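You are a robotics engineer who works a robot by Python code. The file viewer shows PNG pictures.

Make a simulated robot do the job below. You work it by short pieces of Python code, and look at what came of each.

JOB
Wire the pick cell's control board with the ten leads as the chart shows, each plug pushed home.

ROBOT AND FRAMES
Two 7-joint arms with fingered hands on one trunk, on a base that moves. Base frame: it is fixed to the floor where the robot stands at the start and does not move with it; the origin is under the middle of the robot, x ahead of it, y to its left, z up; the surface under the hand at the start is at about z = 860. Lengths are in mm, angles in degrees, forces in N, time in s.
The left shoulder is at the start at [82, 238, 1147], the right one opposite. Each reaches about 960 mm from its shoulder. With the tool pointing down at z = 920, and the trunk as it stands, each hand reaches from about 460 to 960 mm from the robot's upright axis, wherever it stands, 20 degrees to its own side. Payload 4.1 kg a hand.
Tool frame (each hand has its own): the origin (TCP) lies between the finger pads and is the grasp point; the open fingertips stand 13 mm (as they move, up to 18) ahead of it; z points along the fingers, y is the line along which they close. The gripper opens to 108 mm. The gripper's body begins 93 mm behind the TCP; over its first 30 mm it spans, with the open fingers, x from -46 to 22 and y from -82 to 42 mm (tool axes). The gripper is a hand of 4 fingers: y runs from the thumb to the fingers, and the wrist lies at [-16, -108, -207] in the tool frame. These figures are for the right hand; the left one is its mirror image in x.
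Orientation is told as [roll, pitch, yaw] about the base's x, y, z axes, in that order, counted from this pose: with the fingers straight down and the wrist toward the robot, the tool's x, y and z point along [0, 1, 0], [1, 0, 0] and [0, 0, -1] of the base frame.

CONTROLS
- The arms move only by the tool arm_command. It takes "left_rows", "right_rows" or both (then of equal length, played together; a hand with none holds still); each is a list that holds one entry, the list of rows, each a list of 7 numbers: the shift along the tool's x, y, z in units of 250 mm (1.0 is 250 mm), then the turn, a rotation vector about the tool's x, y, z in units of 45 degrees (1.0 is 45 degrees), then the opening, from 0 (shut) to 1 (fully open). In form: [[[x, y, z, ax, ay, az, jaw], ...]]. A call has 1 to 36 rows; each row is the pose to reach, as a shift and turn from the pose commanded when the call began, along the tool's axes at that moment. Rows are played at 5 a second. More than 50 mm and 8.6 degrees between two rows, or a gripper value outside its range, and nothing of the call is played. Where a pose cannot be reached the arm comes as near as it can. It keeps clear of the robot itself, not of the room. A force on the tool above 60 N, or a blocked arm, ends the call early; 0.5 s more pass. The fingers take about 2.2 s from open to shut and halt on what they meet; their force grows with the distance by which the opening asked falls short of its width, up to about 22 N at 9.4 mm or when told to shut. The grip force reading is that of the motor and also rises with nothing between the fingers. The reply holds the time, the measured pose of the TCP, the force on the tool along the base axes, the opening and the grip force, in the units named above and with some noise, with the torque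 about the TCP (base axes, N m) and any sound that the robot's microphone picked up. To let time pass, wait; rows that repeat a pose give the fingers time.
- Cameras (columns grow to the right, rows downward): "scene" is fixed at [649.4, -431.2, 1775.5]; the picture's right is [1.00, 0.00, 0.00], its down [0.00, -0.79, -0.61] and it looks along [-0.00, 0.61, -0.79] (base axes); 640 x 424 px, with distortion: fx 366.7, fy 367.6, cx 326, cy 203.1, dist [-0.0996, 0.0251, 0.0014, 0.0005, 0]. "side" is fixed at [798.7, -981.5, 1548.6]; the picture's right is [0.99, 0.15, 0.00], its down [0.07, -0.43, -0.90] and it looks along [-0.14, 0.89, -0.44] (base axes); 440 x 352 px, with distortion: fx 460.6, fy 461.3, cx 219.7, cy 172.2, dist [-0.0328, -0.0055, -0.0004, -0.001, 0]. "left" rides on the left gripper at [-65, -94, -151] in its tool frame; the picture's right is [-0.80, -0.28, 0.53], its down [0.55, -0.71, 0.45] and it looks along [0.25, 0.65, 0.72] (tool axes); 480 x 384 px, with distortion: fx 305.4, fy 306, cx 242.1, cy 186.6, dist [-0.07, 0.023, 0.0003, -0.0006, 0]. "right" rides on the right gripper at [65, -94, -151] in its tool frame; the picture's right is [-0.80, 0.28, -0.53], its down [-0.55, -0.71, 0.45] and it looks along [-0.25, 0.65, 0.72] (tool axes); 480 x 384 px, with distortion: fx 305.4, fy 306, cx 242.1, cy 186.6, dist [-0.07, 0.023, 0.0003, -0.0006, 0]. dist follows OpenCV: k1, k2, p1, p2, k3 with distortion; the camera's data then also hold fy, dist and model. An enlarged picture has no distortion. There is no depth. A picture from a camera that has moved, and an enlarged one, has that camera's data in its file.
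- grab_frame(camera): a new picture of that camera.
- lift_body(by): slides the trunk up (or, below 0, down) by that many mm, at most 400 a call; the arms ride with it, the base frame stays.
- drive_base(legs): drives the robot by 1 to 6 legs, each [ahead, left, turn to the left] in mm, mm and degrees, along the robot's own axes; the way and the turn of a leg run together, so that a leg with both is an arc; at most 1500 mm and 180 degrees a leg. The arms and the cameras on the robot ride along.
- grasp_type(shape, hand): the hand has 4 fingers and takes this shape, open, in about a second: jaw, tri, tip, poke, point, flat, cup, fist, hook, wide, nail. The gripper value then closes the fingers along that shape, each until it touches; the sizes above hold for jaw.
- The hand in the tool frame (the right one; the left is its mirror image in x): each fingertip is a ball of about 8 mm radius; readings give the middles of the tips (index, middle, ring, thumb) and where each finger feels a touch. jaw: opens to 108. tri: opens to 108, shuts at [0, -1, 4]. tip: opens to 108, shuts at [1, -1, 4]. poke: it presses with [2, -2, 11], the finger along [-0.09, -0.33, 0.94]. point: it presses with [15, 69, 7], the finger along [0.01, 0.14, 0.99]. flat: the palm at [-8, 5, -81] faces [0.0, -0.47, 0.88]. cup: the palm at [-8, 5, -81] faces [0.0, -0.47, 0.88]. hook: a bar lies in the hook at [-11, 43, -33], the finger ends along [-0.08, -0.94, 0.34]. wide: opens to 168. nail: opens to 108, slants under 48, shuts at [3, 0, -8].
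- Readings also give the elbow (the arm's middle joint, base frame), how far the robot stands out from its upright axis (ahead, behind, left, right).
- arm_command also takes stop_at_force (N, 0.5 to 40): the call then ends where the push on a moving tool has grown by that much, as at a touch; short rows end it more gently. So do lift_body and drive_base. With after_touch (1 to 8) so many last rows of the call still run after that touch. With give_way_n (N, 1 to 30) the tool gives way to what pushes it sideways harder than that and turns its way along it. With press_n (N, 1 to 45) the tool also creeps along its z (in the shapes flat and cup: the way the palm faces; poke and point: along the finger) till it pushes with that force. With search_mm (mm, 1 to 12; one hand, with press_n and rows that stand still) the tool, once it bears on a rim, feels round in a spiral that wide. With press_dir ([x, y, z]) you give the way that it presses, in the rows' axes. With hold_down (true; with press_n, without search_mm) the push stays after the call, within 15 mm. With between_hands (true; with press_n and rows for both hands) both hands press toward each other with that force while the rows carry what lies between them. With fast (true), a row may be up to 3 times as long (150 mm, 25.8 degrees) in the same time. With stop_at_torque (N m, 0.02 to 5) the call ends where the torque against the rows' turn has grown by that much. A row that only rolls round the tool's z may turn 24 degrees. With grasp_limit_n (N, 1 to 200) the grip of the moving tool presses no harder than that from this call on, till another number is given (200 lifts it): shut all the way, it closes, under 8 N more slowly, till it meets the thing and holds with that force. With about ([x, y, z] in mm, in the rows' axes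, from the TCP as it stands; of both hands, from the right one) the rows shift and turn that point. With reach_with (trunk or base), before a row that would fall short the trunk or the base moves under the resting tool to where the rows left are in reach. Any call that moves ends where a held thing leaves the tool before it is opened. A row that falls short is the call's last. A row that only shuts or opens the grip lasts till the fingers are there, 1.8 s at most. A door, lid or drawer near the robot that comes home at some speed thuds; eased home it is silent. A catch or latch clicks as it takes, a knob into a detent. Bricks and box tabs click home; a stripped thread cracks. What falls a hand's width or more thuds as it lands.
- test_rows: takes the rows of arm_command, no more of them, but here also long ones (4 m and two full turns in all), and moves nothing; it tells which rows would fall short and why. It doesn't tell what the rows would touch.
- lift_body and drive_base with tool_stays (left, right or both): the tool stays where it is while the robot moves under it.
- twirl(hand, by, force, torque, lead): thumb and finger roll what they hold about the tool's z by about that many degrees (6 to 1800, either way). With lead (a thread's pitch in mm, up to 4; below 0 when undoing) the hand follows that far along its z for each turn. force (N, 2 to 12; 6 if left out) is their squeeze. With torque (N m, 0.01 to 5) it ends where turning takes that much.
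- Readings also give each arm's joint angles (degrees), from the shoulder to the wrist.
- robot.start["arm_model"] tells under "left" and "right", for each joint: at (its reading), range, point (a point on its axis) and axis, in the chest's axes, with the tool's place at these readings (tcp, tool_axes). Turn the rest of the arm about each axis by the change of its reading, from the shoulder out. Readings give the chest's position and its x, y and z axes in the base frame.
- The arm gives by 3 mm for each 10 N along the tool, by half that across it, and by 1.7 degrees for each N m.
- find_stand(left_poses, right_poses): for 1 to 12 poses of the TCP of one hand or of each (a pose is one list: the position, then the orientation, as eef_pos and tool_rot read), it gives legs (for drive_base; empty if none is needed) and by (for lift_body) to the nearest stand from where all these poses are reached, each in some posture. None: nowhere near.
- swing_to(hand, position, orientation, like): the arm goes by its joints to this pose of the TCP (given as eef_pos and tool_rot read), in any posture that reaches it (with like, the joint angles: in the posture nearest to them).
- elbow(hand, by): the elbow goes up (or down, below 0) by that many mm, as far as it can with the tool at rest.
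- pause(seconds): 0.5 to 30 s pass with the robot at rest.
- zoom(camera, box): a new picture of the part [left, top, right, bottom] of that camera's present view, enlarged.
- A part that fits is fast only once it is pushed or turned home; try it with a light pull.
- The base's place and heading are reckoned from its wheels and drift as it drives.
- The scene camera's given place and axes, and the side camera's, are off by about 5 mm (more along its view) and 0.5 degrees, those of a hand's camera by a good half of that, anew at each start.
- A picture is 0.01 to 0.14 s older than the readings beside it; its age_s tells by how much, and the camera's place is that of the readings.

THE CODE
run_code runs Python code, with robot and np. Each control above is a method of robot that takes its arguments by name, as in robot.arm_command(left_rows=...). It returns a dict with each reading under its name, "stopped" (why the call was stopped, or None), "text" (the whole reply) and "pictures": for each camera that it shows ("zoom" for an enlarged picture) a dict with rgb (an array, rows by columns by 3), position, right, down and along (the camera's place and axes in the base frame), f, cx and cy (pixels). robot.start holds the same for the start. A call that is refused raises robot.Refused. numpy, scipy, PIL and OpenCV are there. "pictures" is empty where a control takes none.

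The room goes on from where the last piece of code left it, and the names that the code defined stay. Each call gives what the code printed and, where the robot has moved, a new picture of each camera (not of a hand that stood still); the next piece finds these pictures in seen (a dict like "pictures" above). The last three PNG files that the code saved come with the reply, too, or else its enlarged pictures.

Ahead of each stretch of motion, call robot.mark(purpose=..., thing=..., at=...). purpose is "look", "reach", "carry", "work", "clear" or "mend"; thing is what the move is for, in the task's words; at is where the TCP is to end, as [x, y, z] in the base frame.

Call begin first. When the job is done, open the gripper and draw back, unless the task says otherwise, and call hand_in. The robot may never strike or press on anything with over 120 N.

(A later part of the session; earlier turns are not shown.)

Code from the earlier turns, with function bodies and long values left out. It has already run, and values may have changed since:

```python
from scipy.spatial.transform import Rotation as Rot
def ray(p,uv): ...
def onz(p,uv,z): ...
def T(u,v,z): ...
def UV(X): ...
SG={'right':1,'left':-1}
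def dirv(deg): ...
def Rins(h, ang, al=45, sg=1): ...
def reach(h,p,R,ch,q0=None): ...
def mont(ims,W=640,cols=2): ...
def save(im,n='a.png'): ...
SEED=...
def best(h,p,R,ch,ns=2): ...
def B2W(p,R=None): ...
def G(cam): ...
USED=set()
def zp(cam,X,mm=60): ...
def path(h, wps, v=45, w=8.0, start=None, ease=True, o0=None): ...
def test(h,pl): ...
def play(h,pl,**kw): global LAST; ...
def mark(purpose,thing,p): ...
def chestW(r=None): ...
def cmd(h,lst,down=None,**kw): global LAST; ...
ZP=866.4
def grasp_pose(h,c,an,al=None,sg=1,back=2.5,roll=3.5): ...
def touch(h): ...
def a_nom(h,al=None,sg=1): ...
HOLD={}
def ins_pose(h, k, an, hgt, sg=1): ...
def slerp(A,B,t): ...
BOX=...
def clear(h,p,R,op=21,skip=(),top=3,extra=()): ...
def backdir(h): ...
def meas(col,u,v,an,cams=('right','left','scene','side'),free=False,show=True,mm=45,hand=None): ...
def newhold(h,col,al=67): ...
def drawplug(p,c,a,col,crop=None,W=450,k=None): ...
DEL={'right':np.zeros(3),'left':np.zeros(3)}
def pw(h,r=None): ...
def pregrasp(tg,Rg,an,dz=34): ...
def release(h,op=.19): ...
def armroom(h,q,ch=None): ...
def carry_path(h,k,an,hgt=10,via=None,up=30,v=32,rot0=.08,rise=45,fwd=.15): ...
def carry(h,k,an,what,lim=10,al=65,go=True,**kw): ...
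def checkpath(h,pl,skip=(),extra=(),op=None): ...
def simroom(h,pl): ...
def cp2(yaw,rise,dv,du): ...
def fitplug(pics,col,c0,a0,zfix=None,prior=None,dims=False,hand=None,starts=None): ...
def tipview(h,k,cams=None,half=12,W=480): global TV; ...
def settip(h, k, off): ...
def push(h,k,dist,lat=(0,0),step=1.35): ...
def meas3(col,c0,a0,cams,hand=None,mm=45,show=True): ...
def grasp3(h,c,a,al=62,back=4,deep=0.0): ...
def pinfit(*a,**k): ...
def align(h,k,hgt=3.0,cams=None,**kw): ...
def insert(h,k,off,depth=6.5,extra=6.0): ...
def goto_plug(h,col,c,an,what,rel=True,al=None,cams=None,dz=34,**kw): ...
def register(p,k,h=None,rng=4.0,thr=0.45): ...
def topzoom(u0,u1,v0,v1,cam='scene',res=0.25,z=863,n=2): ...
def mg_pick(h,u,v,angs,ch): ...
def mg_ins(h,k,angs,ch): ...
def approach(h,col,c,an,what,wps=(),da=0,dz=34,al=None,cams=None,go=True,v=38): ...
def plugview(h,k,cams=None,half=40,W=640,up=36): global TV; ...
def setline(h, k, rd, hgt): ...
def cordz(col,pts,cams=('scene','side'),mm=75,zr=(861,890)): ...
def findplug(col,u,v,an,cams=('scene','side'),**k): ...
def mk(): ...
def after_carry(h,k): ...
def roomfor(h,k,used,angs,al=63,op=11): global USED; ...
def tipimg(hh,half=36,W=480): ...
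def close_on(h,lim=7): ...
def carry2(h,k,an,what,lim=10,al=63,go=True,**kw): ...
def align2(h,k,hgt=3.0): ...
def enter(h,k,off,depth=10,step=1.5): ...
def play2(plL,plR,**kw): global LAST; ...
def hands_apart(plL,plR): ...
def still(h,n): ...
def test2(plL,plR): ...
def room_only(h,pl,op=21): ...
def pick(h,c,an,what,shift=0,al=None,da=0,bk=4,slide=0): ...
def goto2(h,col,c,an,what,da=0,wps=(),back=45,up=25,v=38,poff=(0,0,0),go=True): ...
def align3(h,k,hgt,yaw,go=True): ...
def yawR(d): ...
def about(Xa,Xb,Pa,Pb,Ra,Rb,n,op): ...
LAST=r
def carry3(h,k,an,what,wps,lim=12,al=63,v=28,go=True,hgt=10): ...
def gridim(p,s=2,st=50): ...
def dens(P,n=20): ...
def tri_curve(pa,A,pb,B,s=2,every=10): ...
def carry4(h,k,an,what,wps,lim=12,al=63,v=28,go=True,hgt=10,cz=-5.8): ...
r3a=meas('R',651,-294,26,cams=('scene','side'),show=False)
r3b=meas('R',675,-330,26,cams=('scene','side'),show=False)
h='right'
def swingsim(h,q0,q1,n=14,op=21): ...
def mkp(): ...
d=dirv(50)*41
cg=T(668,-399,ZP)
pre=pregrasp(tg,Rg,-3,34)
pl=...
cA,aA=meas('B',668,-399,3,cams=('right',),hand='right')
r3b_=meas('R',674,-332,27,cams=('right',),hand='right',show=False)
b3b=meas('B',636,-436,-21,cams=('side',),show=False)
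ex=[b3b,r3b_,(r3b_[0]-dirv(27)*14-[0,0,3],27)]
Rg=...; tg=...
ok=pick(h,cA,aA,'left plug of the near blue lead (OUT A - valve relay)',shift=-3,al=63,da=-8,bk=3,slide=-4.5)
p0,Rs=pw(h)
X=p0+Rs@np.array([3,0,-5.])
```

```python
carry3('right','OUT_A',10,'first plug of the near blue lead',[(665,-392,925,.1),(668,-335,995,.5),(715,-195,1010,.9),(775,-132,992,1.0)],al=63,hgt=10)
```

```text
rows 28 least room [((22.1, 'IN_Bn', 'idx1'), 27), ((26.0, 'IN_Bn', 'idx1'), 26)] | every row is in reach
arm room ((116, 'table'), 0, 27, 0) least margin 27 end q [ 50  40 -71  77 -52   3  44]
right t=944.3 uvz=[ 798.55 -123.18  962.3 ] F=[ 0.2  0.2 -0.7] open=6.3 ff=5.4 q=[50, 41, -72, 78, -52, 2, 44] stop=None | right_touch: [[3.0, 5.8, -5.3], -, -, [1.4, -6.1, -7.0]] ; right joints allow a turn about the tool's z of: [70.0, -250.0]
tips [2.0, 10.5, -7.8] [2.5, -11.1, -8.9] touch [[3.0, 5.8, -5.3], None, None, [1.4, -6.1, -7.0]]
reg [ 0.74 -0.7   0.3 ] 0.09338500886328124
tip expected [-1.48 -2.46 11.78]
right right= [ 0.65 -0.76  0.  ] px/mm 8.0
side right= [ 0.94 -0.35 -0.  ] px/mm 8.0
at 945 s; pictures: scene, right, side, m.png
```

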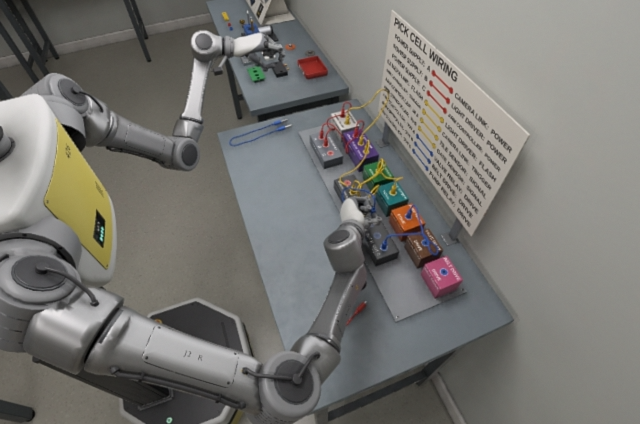

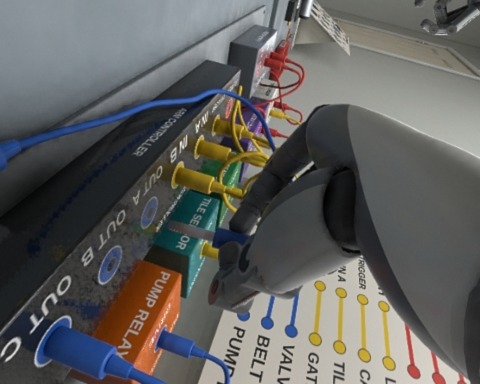

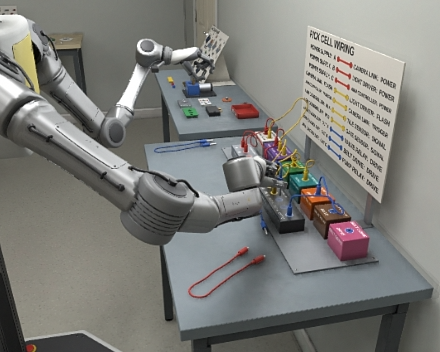

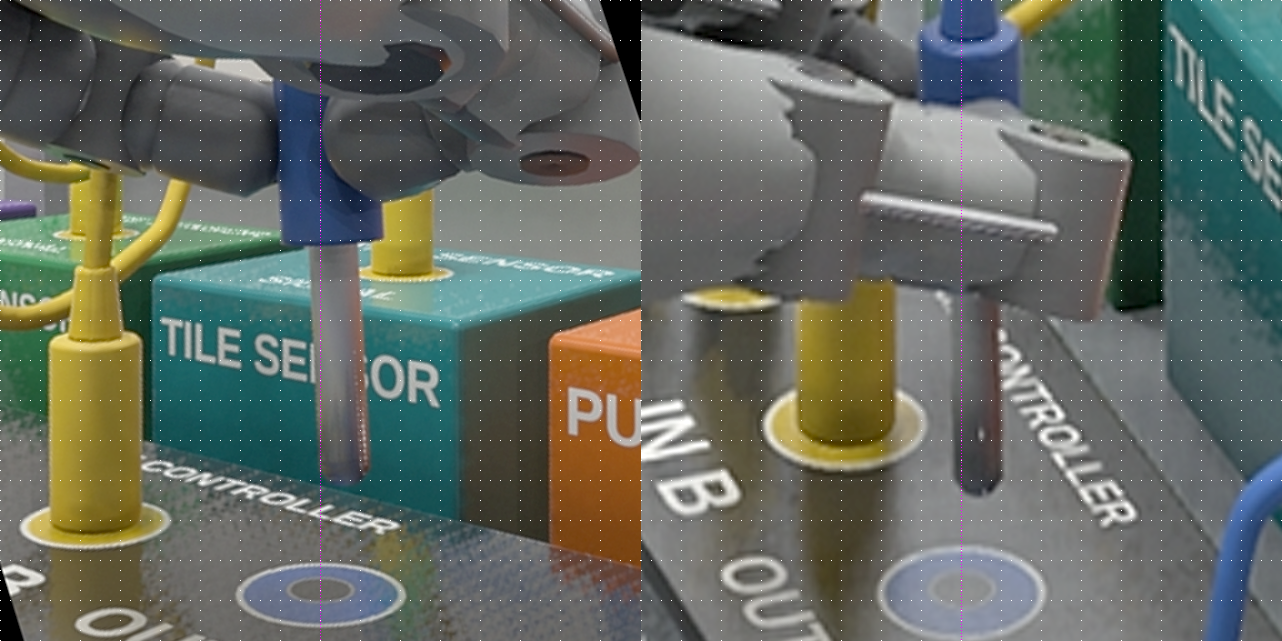

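```python
setline('right','OUT_A',{'right':(3.1,3.05),'side':(2.0,1.25)},14.0); align2('right','OUT_A',2.8)
```

```text
tip [ 0.88 -3.33 14.  ] tilt [-0.27 -4.24] held [ 0.89  1.45 -2.5 ] [ 0.9  -0.07  0.44]
room [(20.2, 'IN_Bn', 'idx1'), (25.6, 'IN_B', 'idx1')]
right t=945.5 uvz=[ 800.55 -123.93  950.9 ] F=[-0.5  0.8 -0.5] open=6.4 ff=5.3 q=[41, 36, -60, 75, -52, 8, 35] stop=None | right_touch: [[2.2, 5.6, -6.5], -, -, [0.7, -6.9, -7.1]] ; right joints allow a turn about the tool's z of: [60.0, -240.0]
tips [3.3, 10.1, -8.6] [2.5, -11.1, -8.9] touch [[2.2, 5.6, -6.5], None, None, [0.7, -6.9, -7.1]]
reg [ 0.87 -0.75  0.67] 0.41145748633304874
tip expected [ 2.49 -0.34  2.61]
right right= [ 0.66 -0.75  0.  ] px/mm 8.0
side right= [ 0.94 -0.35 -0.  ] px/mm 8.0
at 946 s; pictures: scene, right, side, m.png
```

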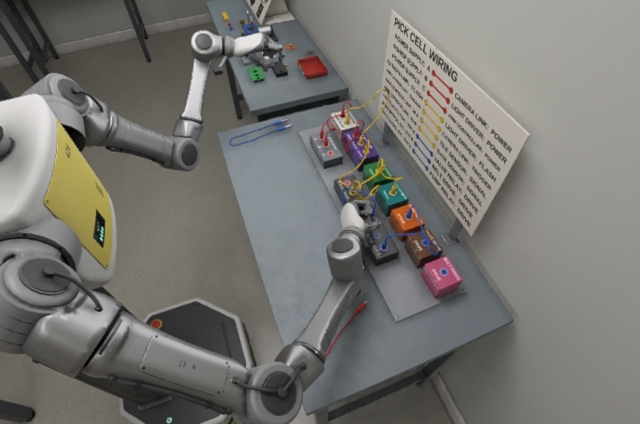

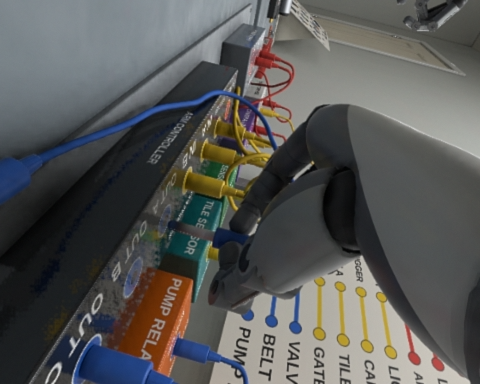

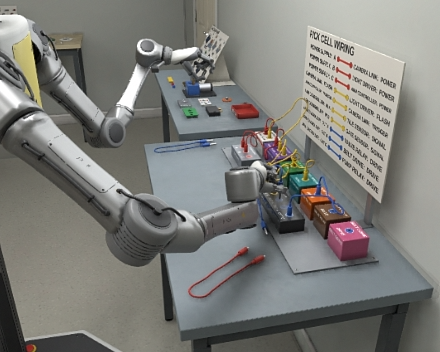

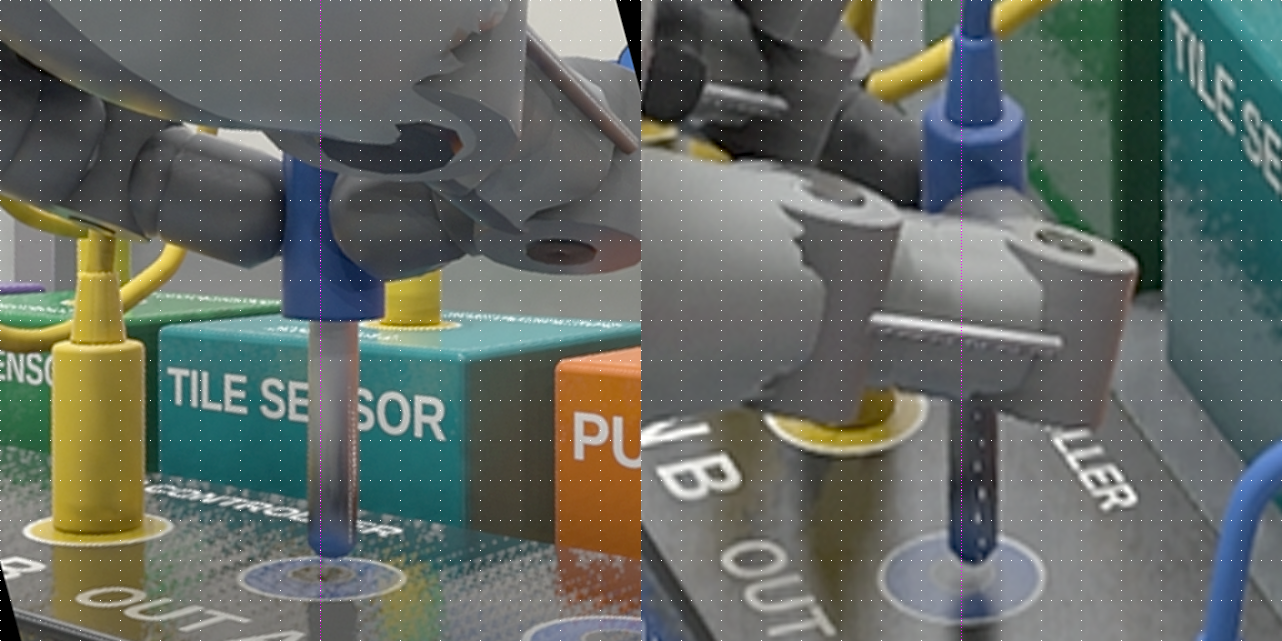

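```python
ar=armroom(h,LAST['right_joint angles']);print(ar,BOX['table'],UV(B2W(np.array(LAST['right_elbow']),np.eye(3))[0]))
if ar[0][0]>70:
    enter('right','OUT_A',(1.29,-0.53,2.6),depth=14);print(armroom(h,LAST['right_joint angles']))
```

```text
((121, 'table'), array([ 394., -490., 1094.])) (455, 1030, -515, 476, 860.3) [ 394.62 -488.89 1097.7 ]
right t=948.7 uvz=[ 795.83 -123.95  934.86] F=[ 0.2 -0.5  4.2] open=6.0 ff=10.9 q=[39, 34, -58, 74, -52, 9, 32] stop=None | right_touch: [[2.0, 6.5, -6.5], -, -, [0.4, -5.6, -7.3]] ; right joints allow a turn about the tool's z of: [60.0, -240.0]
tips [3.3, 10.1, -8.6] [2.1, -11.1, -9.1] touch [[2.0, 6.5, -6.5], None, None, [0.4, -5.6, -7.3]]
tip expected [ -2.3   -0.29 -13.8 ]
right right= [ 0.65 -0.76  0.  ] px/mm 8.0
side right= [ 0.94 -0.35 -0.  ] px/mm 8.0
((106, 'table'), array([ 386., -482., 1080.]))
at 949 s; pictures: scene, right, side, m.png
```

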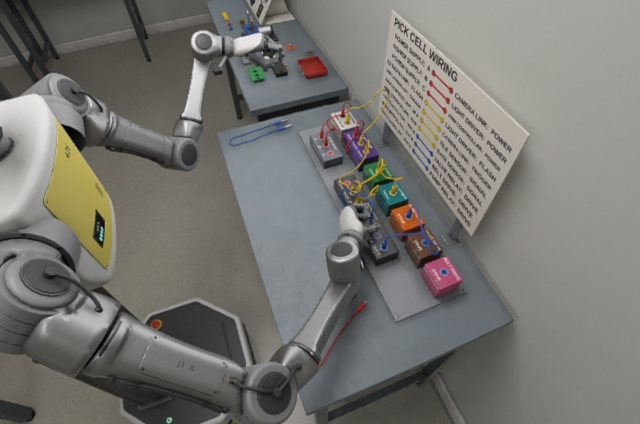

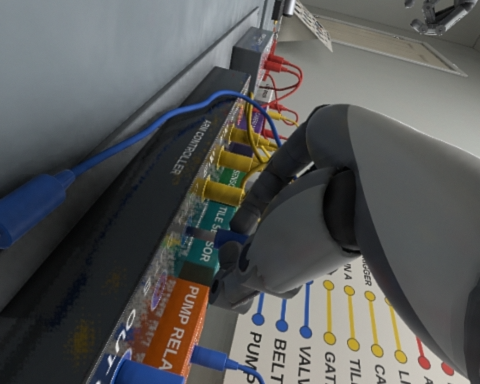

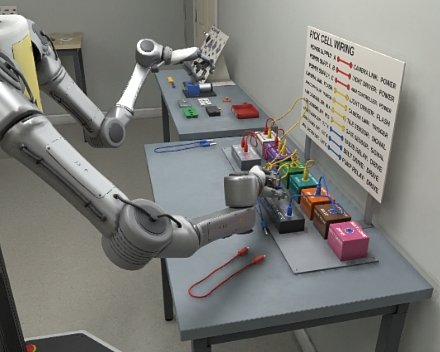

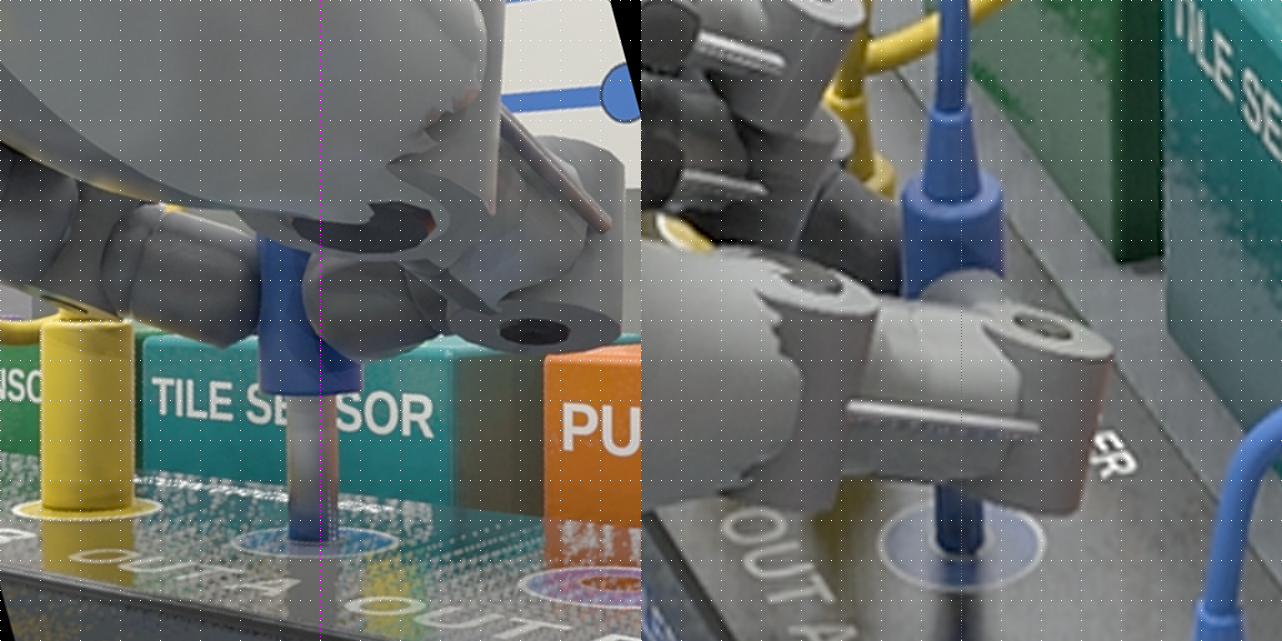

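```python
ok=push('right','OUT_A',25,lat=(1.0,0),step=1.6);print(ok)
if ok: USED.add('OUT_A')
```

```text
room [(2.3, 'AC', 'th0'), (14.2, 'IN_B', 'idx1'), (16.8, 'IN_Bn', 'mid1')]
right t=952.8 uvz=[ 797.87 -122.81  917.06] F=[ 0.9 -3.2 17.4] open=5.3 ff=22.2 q=[37, 31, -54, 70, -51, 12, 27] stop=None | right_touch: [[2.2, 5.8, -5.9], -, -, [2.9, -6.1, -3.9]] ; right joints allow a turn about the tool's z of: [60.0, -240.0] ; heard: snap
tips [2.2, 10.4, -8.3] [2.1, -11.1, -9.1] touch [[2.2, 5.8, -5.9], None, None, [2.9, -6.1, -3.9]]
right right= [ 0.65 -0.76  0.  ] up= [0.06 0.05 1.  ] px/mm 12.5
side right= [ 0.94 -0.35 -0.  ] up= [0.17 0.45 0.87] px/mm 12.5
True
at 953 s; pictures: scene, right, side, m.png
```

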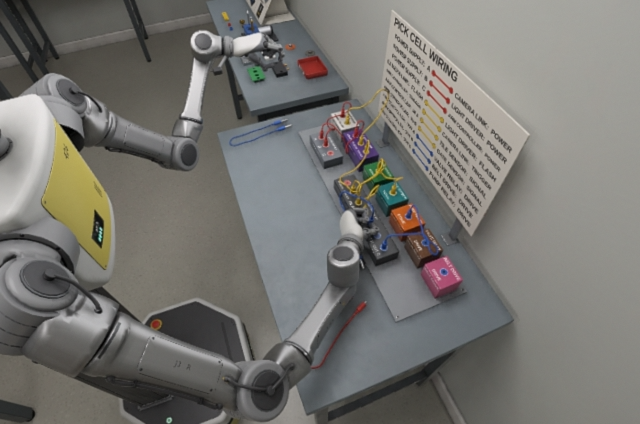

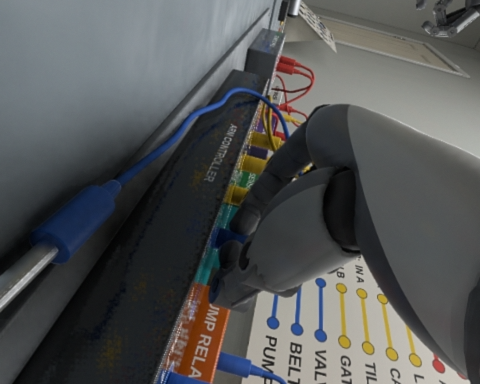

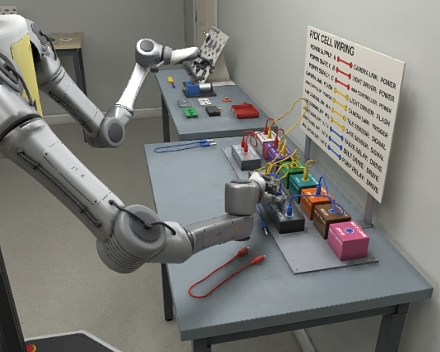

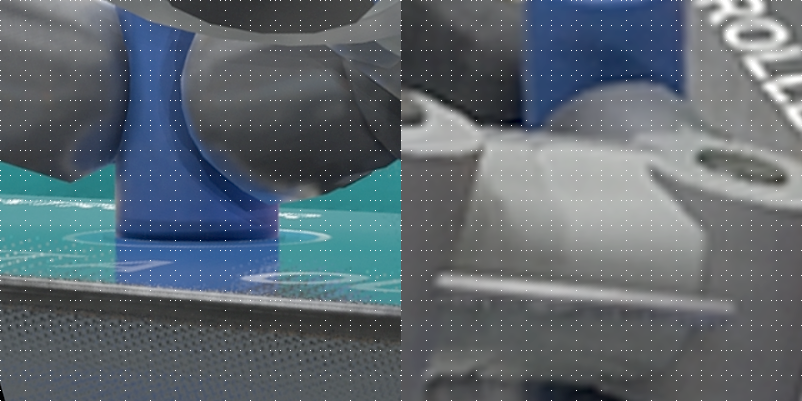

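```python
pr=seen['right'];ps_=seen['side']
o1,d1=ray(pr,(78,217));o2,d2=ray(ps_,(265,229))
X=T(728,-190,ZP)
pa=zp('right',X,70);pb=zp('side',X,70)
print(None if pa is None else UV(onz(pa,(pa['cx'],pa['cy']),ZP)))
save(gridim(zp('side',T(740,-120,890),170)),'a.png')
```

```text
[1477.42  771.3   866.4 ]
at 953 s; pictures: a.png
```

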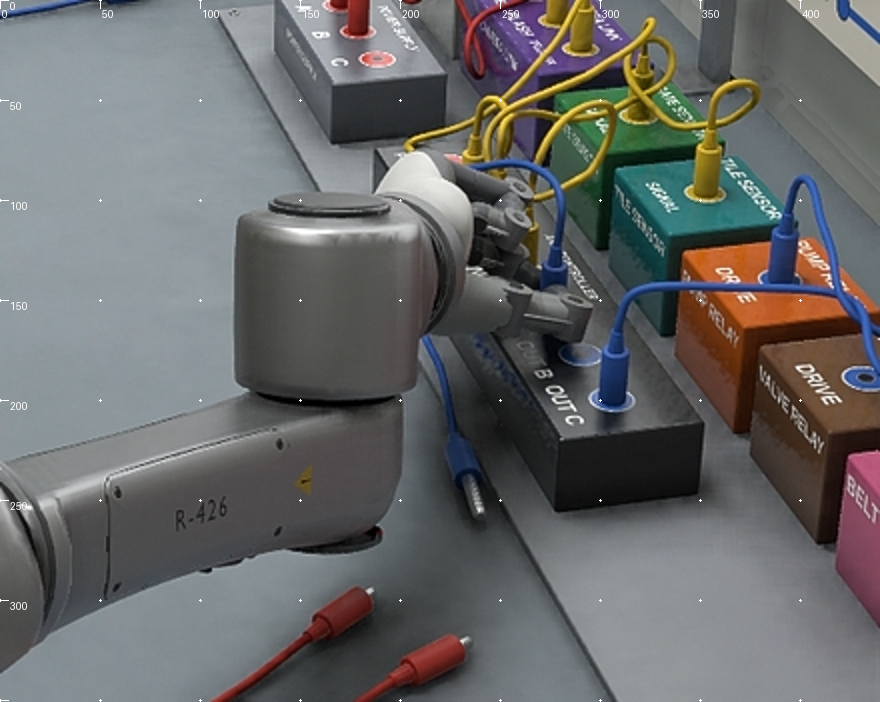

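```python
cB,aB=meas('B',726,-180,-88,cams=('side',),show=True)
for hh in ('right','left'):
    for da in (-20,-10,0,10,20):
        tg,Rg=grasp_pose(hh,cB,aB+da,al=63,roll=1.0,back=4)
        bb=(-1,None)
        for q0 in list(SEED[hh][:4])+([[84,40,-120,85,-115,77,11]] if hh=='right' else []):
            q,e,mg,pt=reach(hh,tg,Rg,chestW(),q0)
            if e<3 and mg>bb[0]: bb=(mg,q)
        print(hh,da,clear(hh,tg,Rg,top=3),round(bb[0]),None if bb[1] is None else bb[1].round())
```

```text
plug [ 733.48 -182.77  866.4 ] ang -96.2 az 0.00 {'side': '26/52'}
right -20 [(-12.4, 'AC', 'th2'), (-5.0, 'OUT_An', 'palmB0'), (-4.4, 'plate', 'th0')] -1 None
right -10 [(-12.4, 'AC', 'th2'), (-4.4, 'plate', 'th0'), (3.6, 'OUT_An', 'palmB0')] -1 None
right 0 [(-12.4, 'AC', 'th2'), (-4.4, 'plate', 'th0'), (4.8, 'table', 'th1')] -1 None
right 10 [(-12.4, 'AC', 'th2'), (-4.4, 'plate', 'th0'), (4.8, 'table', 'th1')] -1 None
right 20 [(-12.4, 'AC', 'th2'), (-4.4, 'plate', 'th0'), (4.8, 'table', 'th1')] -1 None
left -20 [(-14.3, 'OUT_A', 'palmB0'), (-13.2, 'OUT_An', 'palmB0'), (-11.0, 'AC', 'ring1')] 45 [ 62.  22. -84.  73.  55. -26.  60.]
left -10 [(-11.0, 'AC', 'ring1'), (-9.1, 'OUT_A', 'ring0'), (-3.3, 'OUT_An', 'ring0')] 44 [ 55.  21. -77.  76.  37. -34.  75.]
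left 0 [(-11.0, 'AC', 'ring1'), (-3.0, 'plate', 'idx0'), (4.5, 'OUT_A', 'ring0')] 42 [ 51.  19. -73.  77.  25. -42.  87.]
left 10 [(-10.5, 'AC', 'mid1'), (-3.0, 'plate', 'idx0'), (4.8, 'table', 'th1')] 39 [ 48.  16. -70.  78.  15. -50.  97.]
left 20 [(-10.5, 'AC', 'mid1'), (-3.0, 'plate', 'idx0'), (4.8, 'table', 'th1')] 36 [ 45.  13. -67.  78.   8. -59. 105.]
at 953 s; pictures: m.png
```

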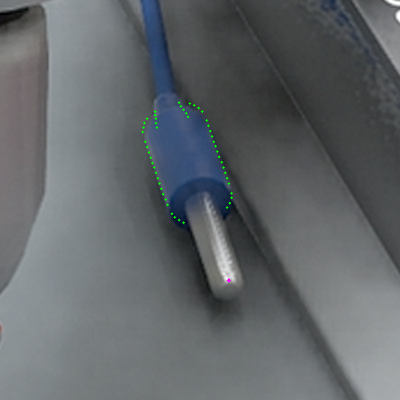

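```python
print('L VALVE',roomfor('left','VALVE',USED,[-40,-30,-20,-10,0,10,20]))
print('R VALVE',roomfor('right','VALVE',USED,[-30,-20,-10,0,10,20,30]))
print('R BELT',roomfor('right','BELT',USED|{'VALVE','OUT_B'},[-30,-20,-10,0,10,20,30]))
for (u,v,y_) in ((680,-185,-135),(670,-180,-160),(660,-175,-180),(660,-175,160),(690,-185,-100),(680,-200,-45),(680,-200,-30)):
  for hh in ('right','left'):
    tg,Rg=grasp_pose(hh,T(u,v,ZP),y_,al=63,roll=1.0,back=4);bb=(-1,None)
    for q0 in list(SEED[hh][:4])+([[84,40,-120,85,-115,77,11]] if hh=='right' else []):
        q,e,mg,pt=reach(hh,tg,Rg,chestW(),q0)
        if e<3 and mg>bb[0]: bb=(mg,q)
    print(hh,(u,v,y_),[x for x in clear(hh,tg,Rg,top=3,extra=[r3a,r3b]) if x[1]!='table'][:2],round(bb[0]),None if bb[1] is None else bb[1].round())
```

```text
L VALVE [(-40, 20.3, 'IN_B', 'cam0', -1), (-30, -12.6, 'IN_Bn', 'cam0', -1), (-20, -0.9, 'IN_Bn', 'cam0', -1), (-10, 17.3, 'OUT_A', 'cam0', 23), (0, 25.5, 'OUT_Cn', 'palmA0', 15), (10, 29.6, 'OUT_Cn', 'th3', 8), (20, 36.3, 'OUT_Cn', 'th2', 7)]
R VALVE [(-30, 23.0, 'OUT_Cn', 'palmA0', 58), (-20, 22.6, 'OUT_Cn', 'palmA0', 57), (-10, 22.8, 'OUT_Cn', 'palmA0', 55), (0, 23.9, 'OUT_Cn', 'idx3', 61), (10, 26.6, 'OUT_Cn', 'idx3', 55), (20, 35.5, 'OUT_Cn', 'idx3', 36), (30, 43.7, 'OUT_Cn', 'idx2', -1)]
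R BELT [(-30, 30.1, 'VALVEn', 'idx2', 59), (-20, 37.0, 'VALVEn', 'idx2', 58), (-10, 45.6, 'VALVEn', 'idx2', 64), (0, 50.2, 'VALVEn', 'mid1', 60), (10, 55.3, 'VALVEn', 'mid1', 45), (20, 61.2, 'VALVEn', 'mid1', 16), (30, 67.7, 'VALVEn', 'mid1', -1)]
right (680, -185, -135) [(11.4, 'plate', 'th1'), (20.0, 'OUT_An', 'palmB0')] -1 None
left (680, -185, -135) [(1.7, 'AC', 'ring0'), (6.7, 'plate', 'ring1')] 46 [ 61.  23. -80.  77.  80. -31.  23.]
right (670, -180, -160) [(13.7, 'OUT_Cn', 'wrist0'), (20.8, 'plate', 'ring2')] -1 None
left (670, -180, -160) [(7.0, 'AC', 'ring0'), (10.2, 'plate', 'ring1')] 36 [  71.   13. -110.   38.  -14.   48.  117.]
right (660, -175, -180) [(19.3, 'AC', 'palmB0'), (22.2, 'plate', 'ring1')] 34 [ 58.  26. -57.  55. 107. -81. -53.]
left (660, -175, -180) [(19.3, 'AC', 'palmB0'), (22.2, 'plate', 'ring1')] 19 [ 68.  -3. -46.  21.  95. -80. -57.]
right (660, -175, 160) [(14.1, 'AC', 'ring0'), (17.3, 'plate', 'ring1')] 51 [ 51.  34. -56.  72. 103. -64. -31.]
left (660, -175, 160) [(19.1, 'OUT_An', 'wrist0'), (27.4, 'AC', 'palmB0')] -1 None
right (690, -185, -100) [(1.5, 'plate', 'th1'), (14.7, 'AC', 'th2')] -1 None
left (690, -185, -100) [(10.1, 'plate', 'mid1'), (14.6, 'AC', 'idx2')] 45 [ 48.  22. -74.  86.  22. -44.  87.]
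right (680, -200, -45) [(26.5, 'plate', 'th1'), (47.0, 'AC', 'th1')] 19 [  79.    9. -109.   42.  -93.   96.   15.]
left (680, -200, -45) [(34.0, 'plate', 'idx1'), (49.9, 'AC', 'idx2')] 21 [ 37.  -2. -62.  75. -12. -87. 126.]
right (680, -200, -30) [(36.6, 'plate', 'th1'), (53.8, 'plug0', 'idx1')] 24 [  81.   13. -111.   55.  -99.   91.   12.]
left (680, -200, -30) [(41.3, 'plate', 'idx1'), (45.1, 'plug0', 'th1')] 14 [ 38.  -9. -59.  66. -15. -94. 136.]
at 953 s; pictures: none, as the robot has not moved
```

```python
g=G('right');g['position']=g['position']+DEL['right']
sd=zp('side',cB,45)
for nm_,px,px2 in (('front face',(45,243),(207,200)),('rear',(113,190),(168,108))):
    o1,d1=ray(g,px);o2,d2=ray(sd,np.array(px2)*sd['rgb'].shape[1]/400);t=np.linalg.lstsq(np.c_[d1,-d2],o2-o1,rcond=None)[0]
    print(nm_,UV(o1+t[0]*d1),UV(o2+t[1]*d2))
print(UV(onz(g,(78,217),ZP)),UV(onz(g,(45,243),ZP)),UV(onz(g,(113,190),ZP)))
for al in (35,45):
  for hd in (-5,20,45):
    R=Rins(h,hd,al)
    for tipc in ((749,-181,874),(700,-190,870)):
        p=T(*tipc)-R@np.array([2,0,-7.5]);print(al,hd,tipc,clear(h,p,R,op=6,top=3),round(best(h,p,R,chestW())[0]))
```

```text
front face [ 735.77 -195.09  861.3 ] [ 732.65 -199.78  852.97]
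rear [ 718.54 -180.8   878.92] [ 718.97 -172.55  892.12]
[ 732.49 -184.03  866.4 ] [ 728.6  -199.38  866.4 ] [ 738.32 -161.8   866.4 ]
35 -5 (749, -181, 874) [(-2.7, 'AC', 'mid1'), (1.4, 'plate', 'th0'), (12.0, 'table', 'th1')] 53
35 -5 (700, -190, 870) [(8.0, 'table', 'th1'), (27.0, 'plate', 'th0'), (36.0, 'AC', 'ring1')] 48
35 20 (749, -181, 874) [(-11.5, 'AC', 'th1'), (1.4, 'plate', 'th0'), (12.0, 'table', 'th1')] 59
35 20 (700, -190, 870) [(8.0, 'table', 'th1'), (18.4, 'plate', 'th1'), (36.5, 'AC', 'th1')] 49
35 45 (749, -181, 874) [(-11.9, 'AC', 'th1'), (1.4, 'plate', 'th0'), (12.0, 'table', 'th1')] 42
35 45 (700, -190, 870) [(8.0, 'table', 'th1'), (8.3, 'plate', 'th1'), (23.4, 'AC', 'th1')] 44
45 -5 (749, -181, 874) [(0.1, 'AC', 'th0'), (1.9, 'plate', 'th0'), (11.6, 'table', 'idx1')] 58
45 -5 (700, -190, 870) [(7.6, 'table', 'idx1'), (27.2, 'plate', 'th0'), (44.0, 'AC', 'ring1')] 50
45 20 (749, -181, 874) [(-10.9, 'AC', 'th1'), (1.9, 'plate', 'th0'), (11.6, 'table', 'idx1')] 56
45 20 (700, -190, 870) [(7.6, 'table', 'idx1'), (19.6, 'plate', 'th1'), (38.1, 'AC', 'th1')] 55
45 45 (749, -181, 874) [(-11.5, 'AC', 'th1'), (1.9, 'plate', 'th0'), (11.6, 'table', 'idx1')] 49
45 45 (700, -190, 870) [(7.6, 'table', 'idx1'), (8.9, 'plate', 'th1'), (24.6, 'AC', 'th1')] 47
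at 953 s; pictures: 1838_zoom.png
```

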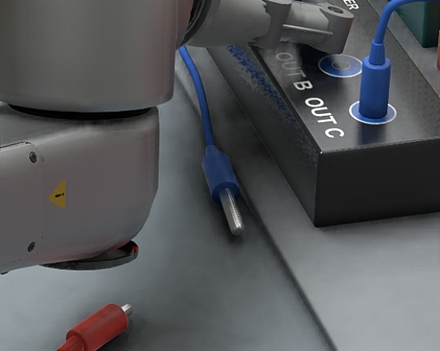

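```python
TC=np.array([2,0,-7.5])
def tp(u,v,z,hd,al=45,op=.08): R=Rins(h,hd,al);return (T(u,v,z)-R@TC,R,op)
def mkp():
    p0,Rs=pw(h)
    return path(h,[(p0+backdir(h)*42+[0,0,5],Rs,.19),tp(735,-150,915,0,54,.12),tp(742,-174,897,-6),tp(747,-178,884,-6)],v=22,w=6,o0=.19)
pl=mkp();ok=checkpath(h,pl[1:],extra=[(T(731,-185,ZP),-96)]);simroom(h,pl)
if ok:
    release(h);DEL[h]=np.zeros(3)
    mark('reach','second plug of the near blue lead, to sweep it clear of the controller',tp(747,-178,875,-6)[0]);play(h,mkp())
    p0,Rs=pw(h);print('tips at',UV(p0+Rs@TC))
    cB,aB=meas('B',731,-185,-96,cams=('right','side'),hand='right')
```

```text
rows 8 least room [((2.3, 'AC', 'idx0'), 7), ((4.3, 'AC', 'idx0'), 6)] | every row is in reach
arm room ((87, 'table'), 0, 54, 0) least margin 46 end q [ 61  45 -99  84 -28 -15  54]
right t=954.5 uvz=[ 798.85 -123.61  917.86] F=[ 0.4 -0.1 -0.2] open=20.0 ff=0.0 q=[37, 31, -54, 70, -51, 11, 28] stop=None | right joints allow a turn about the tool's z of: [60.0, -240.0]
right t=956.9 uvz=[ 754.   -179.03  881.2 ] F=[-0.1 -0.1  0.2] open=8.4 ff=0.0 q=[59, 46, -98, 86, -26, -16, 50] stop=None | right joints allow a turn about the tool's z of: [150.0, -270.0]
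tips at [ 747.32 -178.35  885.09]
plug [ 732.53 -185.21  866.38] ang -97.6 az -0.00 {'right': '50/52', 'side': '12/39'}
at 957 s; pictures: scene, right, side, m.png
```

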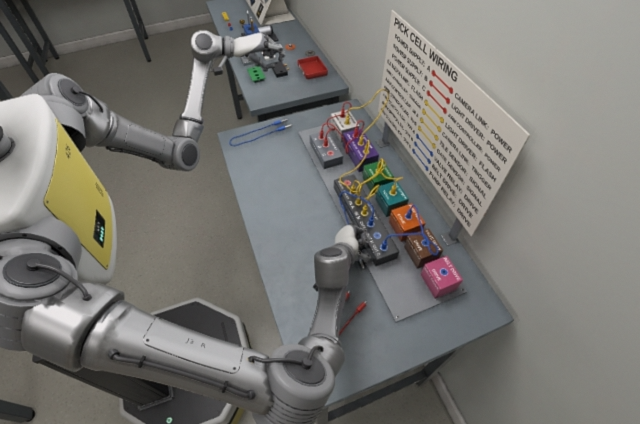

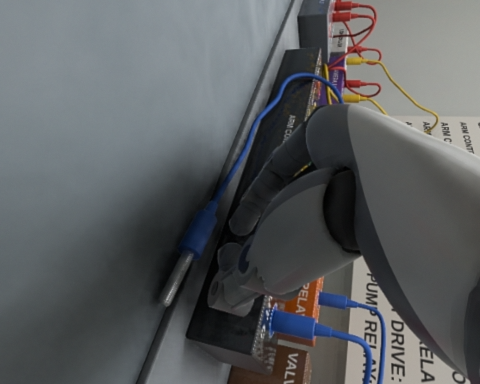

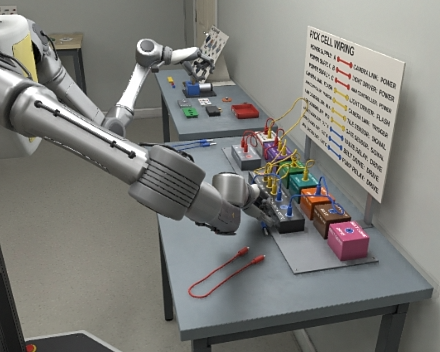

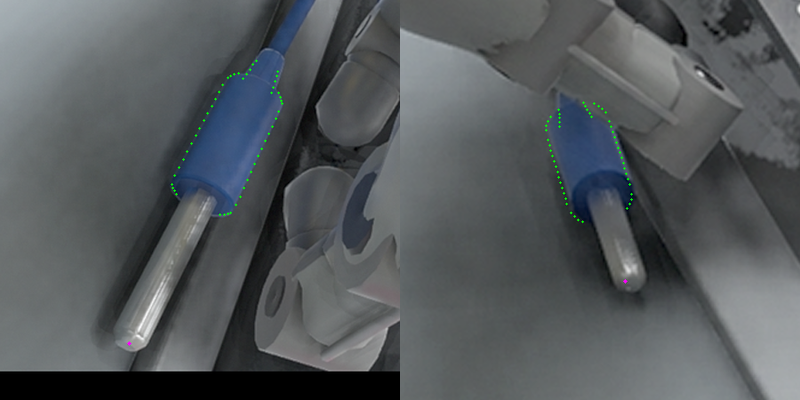

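```python
w=[tp(747.5,-179,875,-6),tp(736,-179,874,-5),tp(725,-180,870.5,2),tp(706,-184,870.5,20),tp(690,-191,870.5,38)]
pl=path(h,w,v=7,w=4.5);checkpath(h,pl,extra=[r3a,r3b])
mark('carry','second plug of the near blue lead, swept clear of the controller',w[-1][0])
r=play(h,pl);touch(h)
cB,aB=meas('B',677,-203,-60,cams=('right','side'),hand='right',mm=55)
```

```text
rows 15 least room [((1.2, 'plate', 'th0'), 4), ((1.6, 'plate', 'th0'), 3)] | every row is in reach
right t=960.1 uvz=[ 693.91 -187.15  864.7 ] F=[0.3 0.  2.5] open=9.6 ff=0.1 q=[48, 46, -77, 72, -36, 39, 22] stop=None | right_touch: [[5.8, 8.5, 1.2], -, -, -] ; right joints allow a turn about the tool's z of: [140.0, -190.0]
tips [3.1, 12.5, -8.0] [0.9, -12.7, -9.3] touch [[5.8, 8.5, 1.2], None, None, None]
Traceback (most recent call last):
  File "code256", line 5, in <module>
    cB,aB=meas('B',677,-203,-60,cams=('right','side'),hand='right',mm=55)
          ~~~~^^^^^^^^^^^^^^^^^^^^^^^^^^^^^^^^^^^^^^^^^^^^^^^^^^^^^^^^^^^
  File "code56", line 44, in meas
    c,a,q,d=fitplug(pics,col,c0,dirv(an),zfix=None if free else ZP,hand=hand)
            ~~~~~~~^^^^^^^^^^^^^^^^^^^^^^^^^^^^^^^^^^^^^^^^^^^^^^^^^^^^^^^^^^
  File "code82", line 4, in fitplug
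    if zfix is not None or starts==(): return _fit1(pics,col,c0,a0,zfix,prior,dims,hand)
                                              ~~~~~^^^^^^^^^^^^^^^^^^^^^^^^^^^^^^^^^^^^^
  File "code56", line 38, in fitplug
    c,a=un(x);r=res(x)[:n].reshape(len(pics),-1)
                ~~~~~~~~~~~~~~~~~~^^^^^^^^^^^^^^
ValueError: cannot reshape array of size 0 into shape (0,newaxis)
at 960 s; pictures: scene, right, side, 1850_zoom.png, 1852_zoom.png
```

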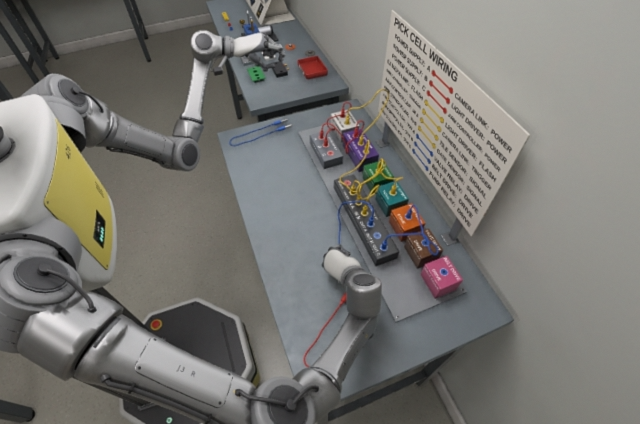

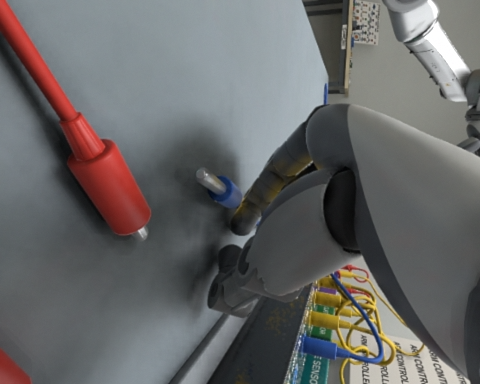

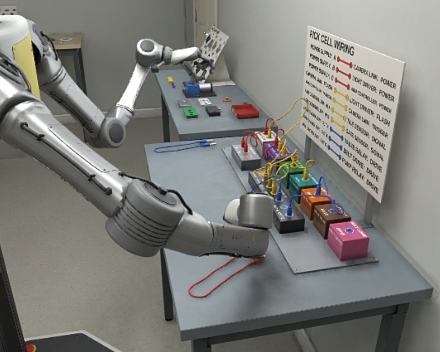

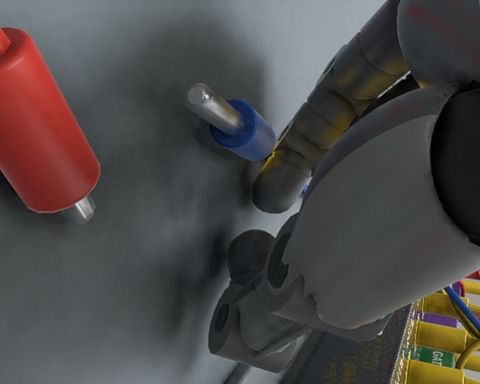

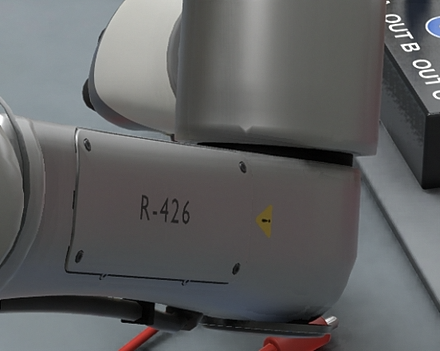

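```python
g=G('right');c0=onz(g,(228,191),ZP+1);print(UV(c0),UV(onz(g,(203,175),ZP+1)))
cB,aB=meas('B',*UV(c0)[:2],-120,cams=('right',),hand='right',mm=45,show=False)
im1=drawplug(zp('right',cB,45),cB,dirv(aB),'B')
save(mont([im1,zp('scene',T(720,-100,880),130)['rgb'],zp('side',T(720,-100,880),130)['rgb']],600,3),'m.png')
```

```text
[ 658.82 -201.33  867.4 ] [ 647.24 -232.01  867.4 ]
plug [ 659.9  -200.75  866.4 ] ang -109.4 az 0.00 {'right': '32/52'}
at 960 s; pictures: m.png
```

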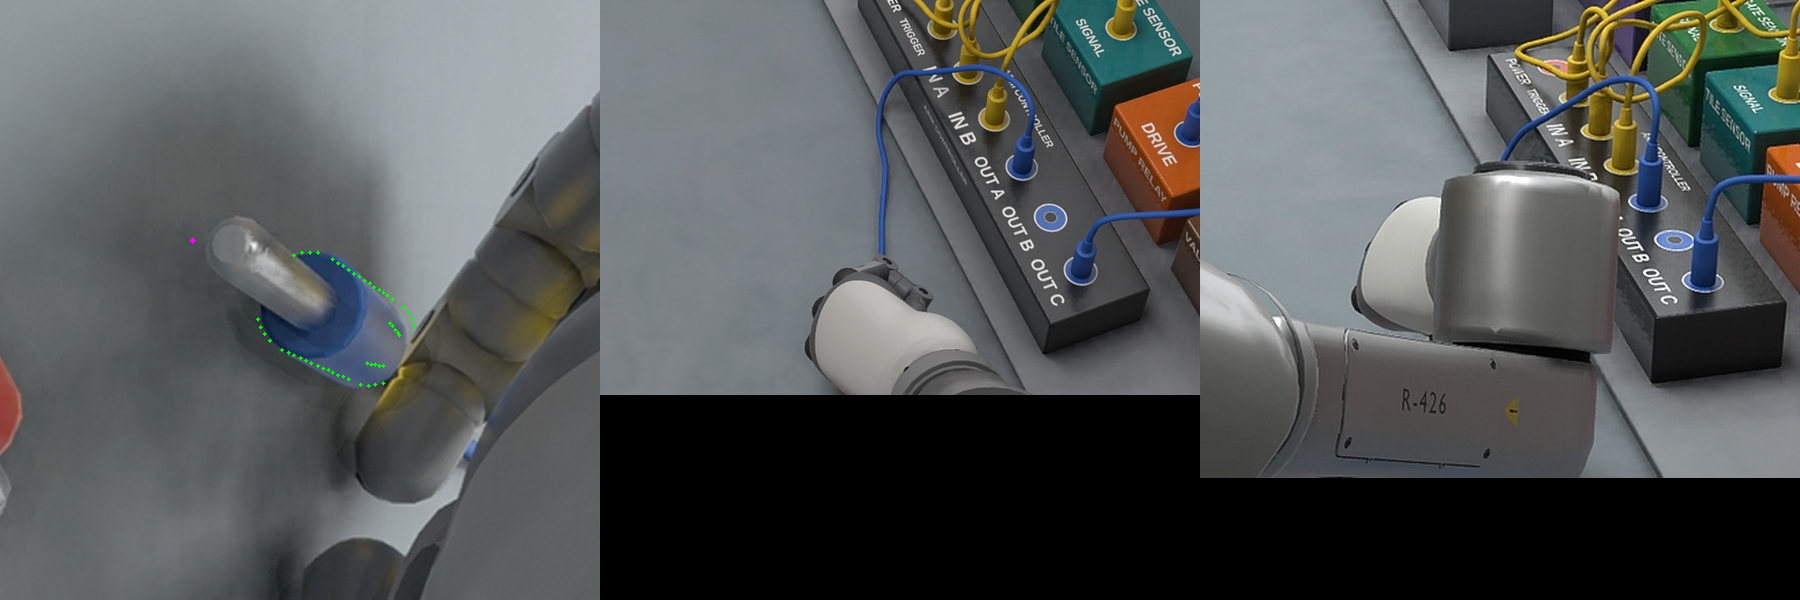

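```python
c_,A_=chestW();print(UV(c_))
old=HOLD.get('left');newhold('left','B',63);HOLD['left']['a']=a_nom('left',63);HOLD['left']['c']=np.array([1.0*SG['left'],-.3,-5.8])+3.5*HOLD['left']['a']
def bestm(hh,p,R,ch,ex=()):
    bb=(-1,None)
    for q0 in list(SEED[hh][:4])+list(ex):
        q,e,mg,pt=reach(hh,p,R,ch,q0)
        if e<3 and mg>bb[0]: bb=(mg,q)
    return bb
for a_ in (-15,-10,-5,0,5,10,20):
    p,R=ins_pose('left','VALVE',a_,-30);p2,_=ins_pose('left','VALVE',a_,12);row=[]
    for d in (T(0,0,0),T(0,0,-100),T(0,-100,0),T(50,-100,0)):
        b=bestm('left',p,R,(c_+d,A_));b2=bestm('left',p2,R,(c_+d,A_));row.append((round(b[0]),round(b2[0])))
    b=bestm('left',p,R,(c_,A_))
    print(a_,row,[x for x in clear('left',p,R,op=11,top=4) if x[1]!='VALVE'][:3],None if b[1] is None else (b[1].round(),armroom('left',b[1])[0]))
print(LAST['text'])
```

```text
[  56.94  -78.04 1315.3 ]
-15 [(22, 31), (36, 39), (42, 45), (46, 50)] [(9.7, 'OUT_An', 'cam0'), (12.7, 'OUT_A', 'cam0'), (15.9, 'IN_Bn', 'cam0')] (array([  73.,   -1., -110.,   27.,   56.,   18.,  -27.]), (75, 'AC'))
-10 [(25, 28), (35, 38), (40, 44), (44, 49)] [(17.1, 'OUT_An', 'cam0'), (19.1, 'OUT_A', 'cam0'), (24.8, 'OUT_Cn', 'palmA0')] (array([ 68.,   2., -83.,  37.,  60.,   2., -55.]), (76, 'AC'))
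-5 [(21, 27), (34, 37), (37, 42), (44, 49)] [(26.1, 'BELT', 'idx2'), (26.2, 'OUT_Cn', 'palmA0'), (27.5, 'AC', 'cam0')] (array([ 62.,  -2., -66.,  34.,  34.,  -4., -46.]), (77, 'AC'))
0 [(17, 26), (34, 37), (36, 42), (45, 49)] [(23.8, 'BELT', 'idx2'), (28.2, 'OUT_Cn', 'palmA0'), (30.9, 'AC', 'cam0')] (array([ 61.,  -6., -60.,  26.,   1.,  -2., -18.]), (78, 'AC'))
5 [(12, 26), (32, 35), (37, 42), (44, 48)] [(22.1, 'BELT', 'idx2'), (30.8, 'OUT_Cn', 'th3'), (35.0, 'AC', 'cam0')] (array([ 60., -11., -46.,  19., -24.,  -3.,  -6.]), (81, 'AC'))
10 [(12, 24), (30, 33), (37, 41), (43, 46)] [(20.8, 'BELT', 'idx2'), (33.1, 'OUT_Cn', 'th3'), (39.0, 'AC', 'cam0')] (array([ 62., -11., -43.,  14., -63.,  -3.,  33.]), (84, 'AC'))
20 [(8, 19), (25, 28), (33, 37), (39, 42)] [(19.2, 'BELT', 'idx2'), (39.6, 'OUT_Cn', 'th2'), (44.9, 'OUT_C', 'th2')] (array([  71.,  -12., -122.,   10.,    2.,  -16.,   56.]), (87, 'AC'))
t: 960.1
left_eef_pos: [502.1, 642.5, 1131.5]
left_tool_rot: [11.9, -40.3, 3.5]
left_ft_force: [0.1, 0.8, -0.4]
left_torque: [0.01, -0.01, -0.01]
left_opening: 21.7
left_finger_force: 0.0
left_shape: nail
left_fingertips: [[-2.2, 17.6, -6.1], [9.5, -3.4, -51.0], [26.8, -8.0, -60.3], [0.3, -18.9, -9.2]]
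left_joint angles: [26.5, 15.0, 56.1, 99.7, -129.5, 78.1, 122.4]
left_elbow: [198.0, 362.7, 1001.1]
right_eef_pos: [713.6, 72.9, 864.7]
right_tool_rot: [-45.1, 0.1, 148.9]
right_ft_force: [0.3, 0.0, 2.5]
right_torque: [0.02, 0.0, 0.01]
right_opening: 9.6
right_finger_force: 0.1
right_shape: nail
right_fingertips: [[3.1, 12.5, -8.0], [-8.9, -4.2, -51.6], [-27.4, -8.6, -59.4], [0.9, -12.7, -9.3]]
right_touch: [[5.8, 8.5, 1.2], -, -, -]
right_joint angles: [47.6, 46.5, -77.3, 72.1, -36.3, 38.8, 22.4]
right_elbow: [565.6, -361.5, 1150.7]
right joints allow a turn about the tool's z of: [140.0, -190.0]
trunk travel left (down, up): [-822.0, 118.0]
robot x, y, heading: [74.0, -55.5, 20.5]
stands out: [673.0, 289.0, 639.0, 530.0]
chest position: [79.8, -53.3, 1315.3]
chest axes: [[0.9341, 0.357, -0.0039], [-0.357, 0.9341, -0.0005], [0.0034, 0.0019, 1.0]]
at 960 s; pictures: none, as the robot has not moved
```

```python
cB=T(661,-198,ZP);aB=-110
tgL,RgL=grasp_pose('left',cB,aB,roll=1.0,back=4);preL=pregrasp(tgL,RgL,aB,34)
pL,RL=pw('left');print(UV(pL),UV(RL[:,2]),UV(RL[:,1]),np.degrees(Rot.from_matrix(RL.T@RgL).magnitude()))
pV,RV=ins_pose('left','VALVE',-8,10)
w=[(T(660,200,1100),slerp(RL,RgL,.35),.19),(T(660,-60,1010),slerp(RL,RgL,.8),.19),(preL,RgL,.19),(tgL,RgL,.19),(tgL+[0,0,80],slerp(RgL,RV,.2),.19),(T(760,-240,1030),slerp(RgL,RV,.8),.19),(pV,RV,.19),(pV-[0,0,42],RV,.19)]
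plL=path('left',w,v=48,w=8.5);print(len(plL));simroom('left',plL);print(test('left',plL))
swingsim('left',LAST['left_joint angles'],bestm('left',preL+[0,0,130],RgL,chestW())[1])
```

```text
[ 700.39  420.41 1131.5 ] [ 0.67  0.01 -0.75] [ 0.73 -0.23  0.65] 57.46721059853258
32
arm room ((75, 'AC'), 31, 3, 3) least margin 3 end q [ 64 -12 -14   5 -65  21   1]
left hand would fall short: row 12, 13, 14, 15, 16, 17 (row 12: the arm would meet the robot's body; short by 37.0 mm and 3.0 degrees; another posture of the arm reaches the last pose; with reach_with the robot looks for a place from which the rows are in reach)
left fingertips at the last pose, as now bent (base frame): [[931.0, 73.0, 941.0], [893.0, 87.0, 971.0], [892.0, 91.0, 991.0], [922.0, 109.0, 943.0]]
([697.0, 420.0, 1134.0], (99.0, 'table', 'idx0'), (127, 'table'))
([728.0, 359.0, 1223.0], (99.0, 'table', 'idx0'), (124, 'table'))
([736.0, 298.0, 1304.0], (99.0, 'table', 'idx0'), (123, 'table'))
([729.0, 247.0, 1372.0], (99.0, 'table', 'idx0'), (123, 'table'))
([719.0, 207.0, 1425.0], (99.0, 'table', 'idx0'), (125, 'table'))
([717.0, 177.0, 1460.0], (99.0, 'table', 'idx0'), (128, 'table'))
([727.0, 148.0, 1476.0], (99.0, 'table', 'idx0'), (132, 'table'))
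([750.0, 113.0, 1471.0], (99.0, 'table', 'idx0'), (137, 'table'))
([778.0, 65.0, 1443.0], (99.0, 'table', 'idx0'), (142, 'table'))
([801.0, 5.0, 1392.0], (99.0, 'table', 'idx0'), (148, 'table'))
([808.0, -61.0, 1318.0], (99.0, 'table', 'idx0'), (154, 'table'))
([789.0, -120.0, 1226.0], (99.0, 'table', 'idx0'), (160, 'table'))
([742.0, -161.0, 1124.0], (99.0, 'table', 'idx0'), (167, 'table'))
([671.0, -172.0, 1027.0], (99.0, 'table', 'idx0'), (173, 'table'))
at 960 s; pictures: scene, side
```

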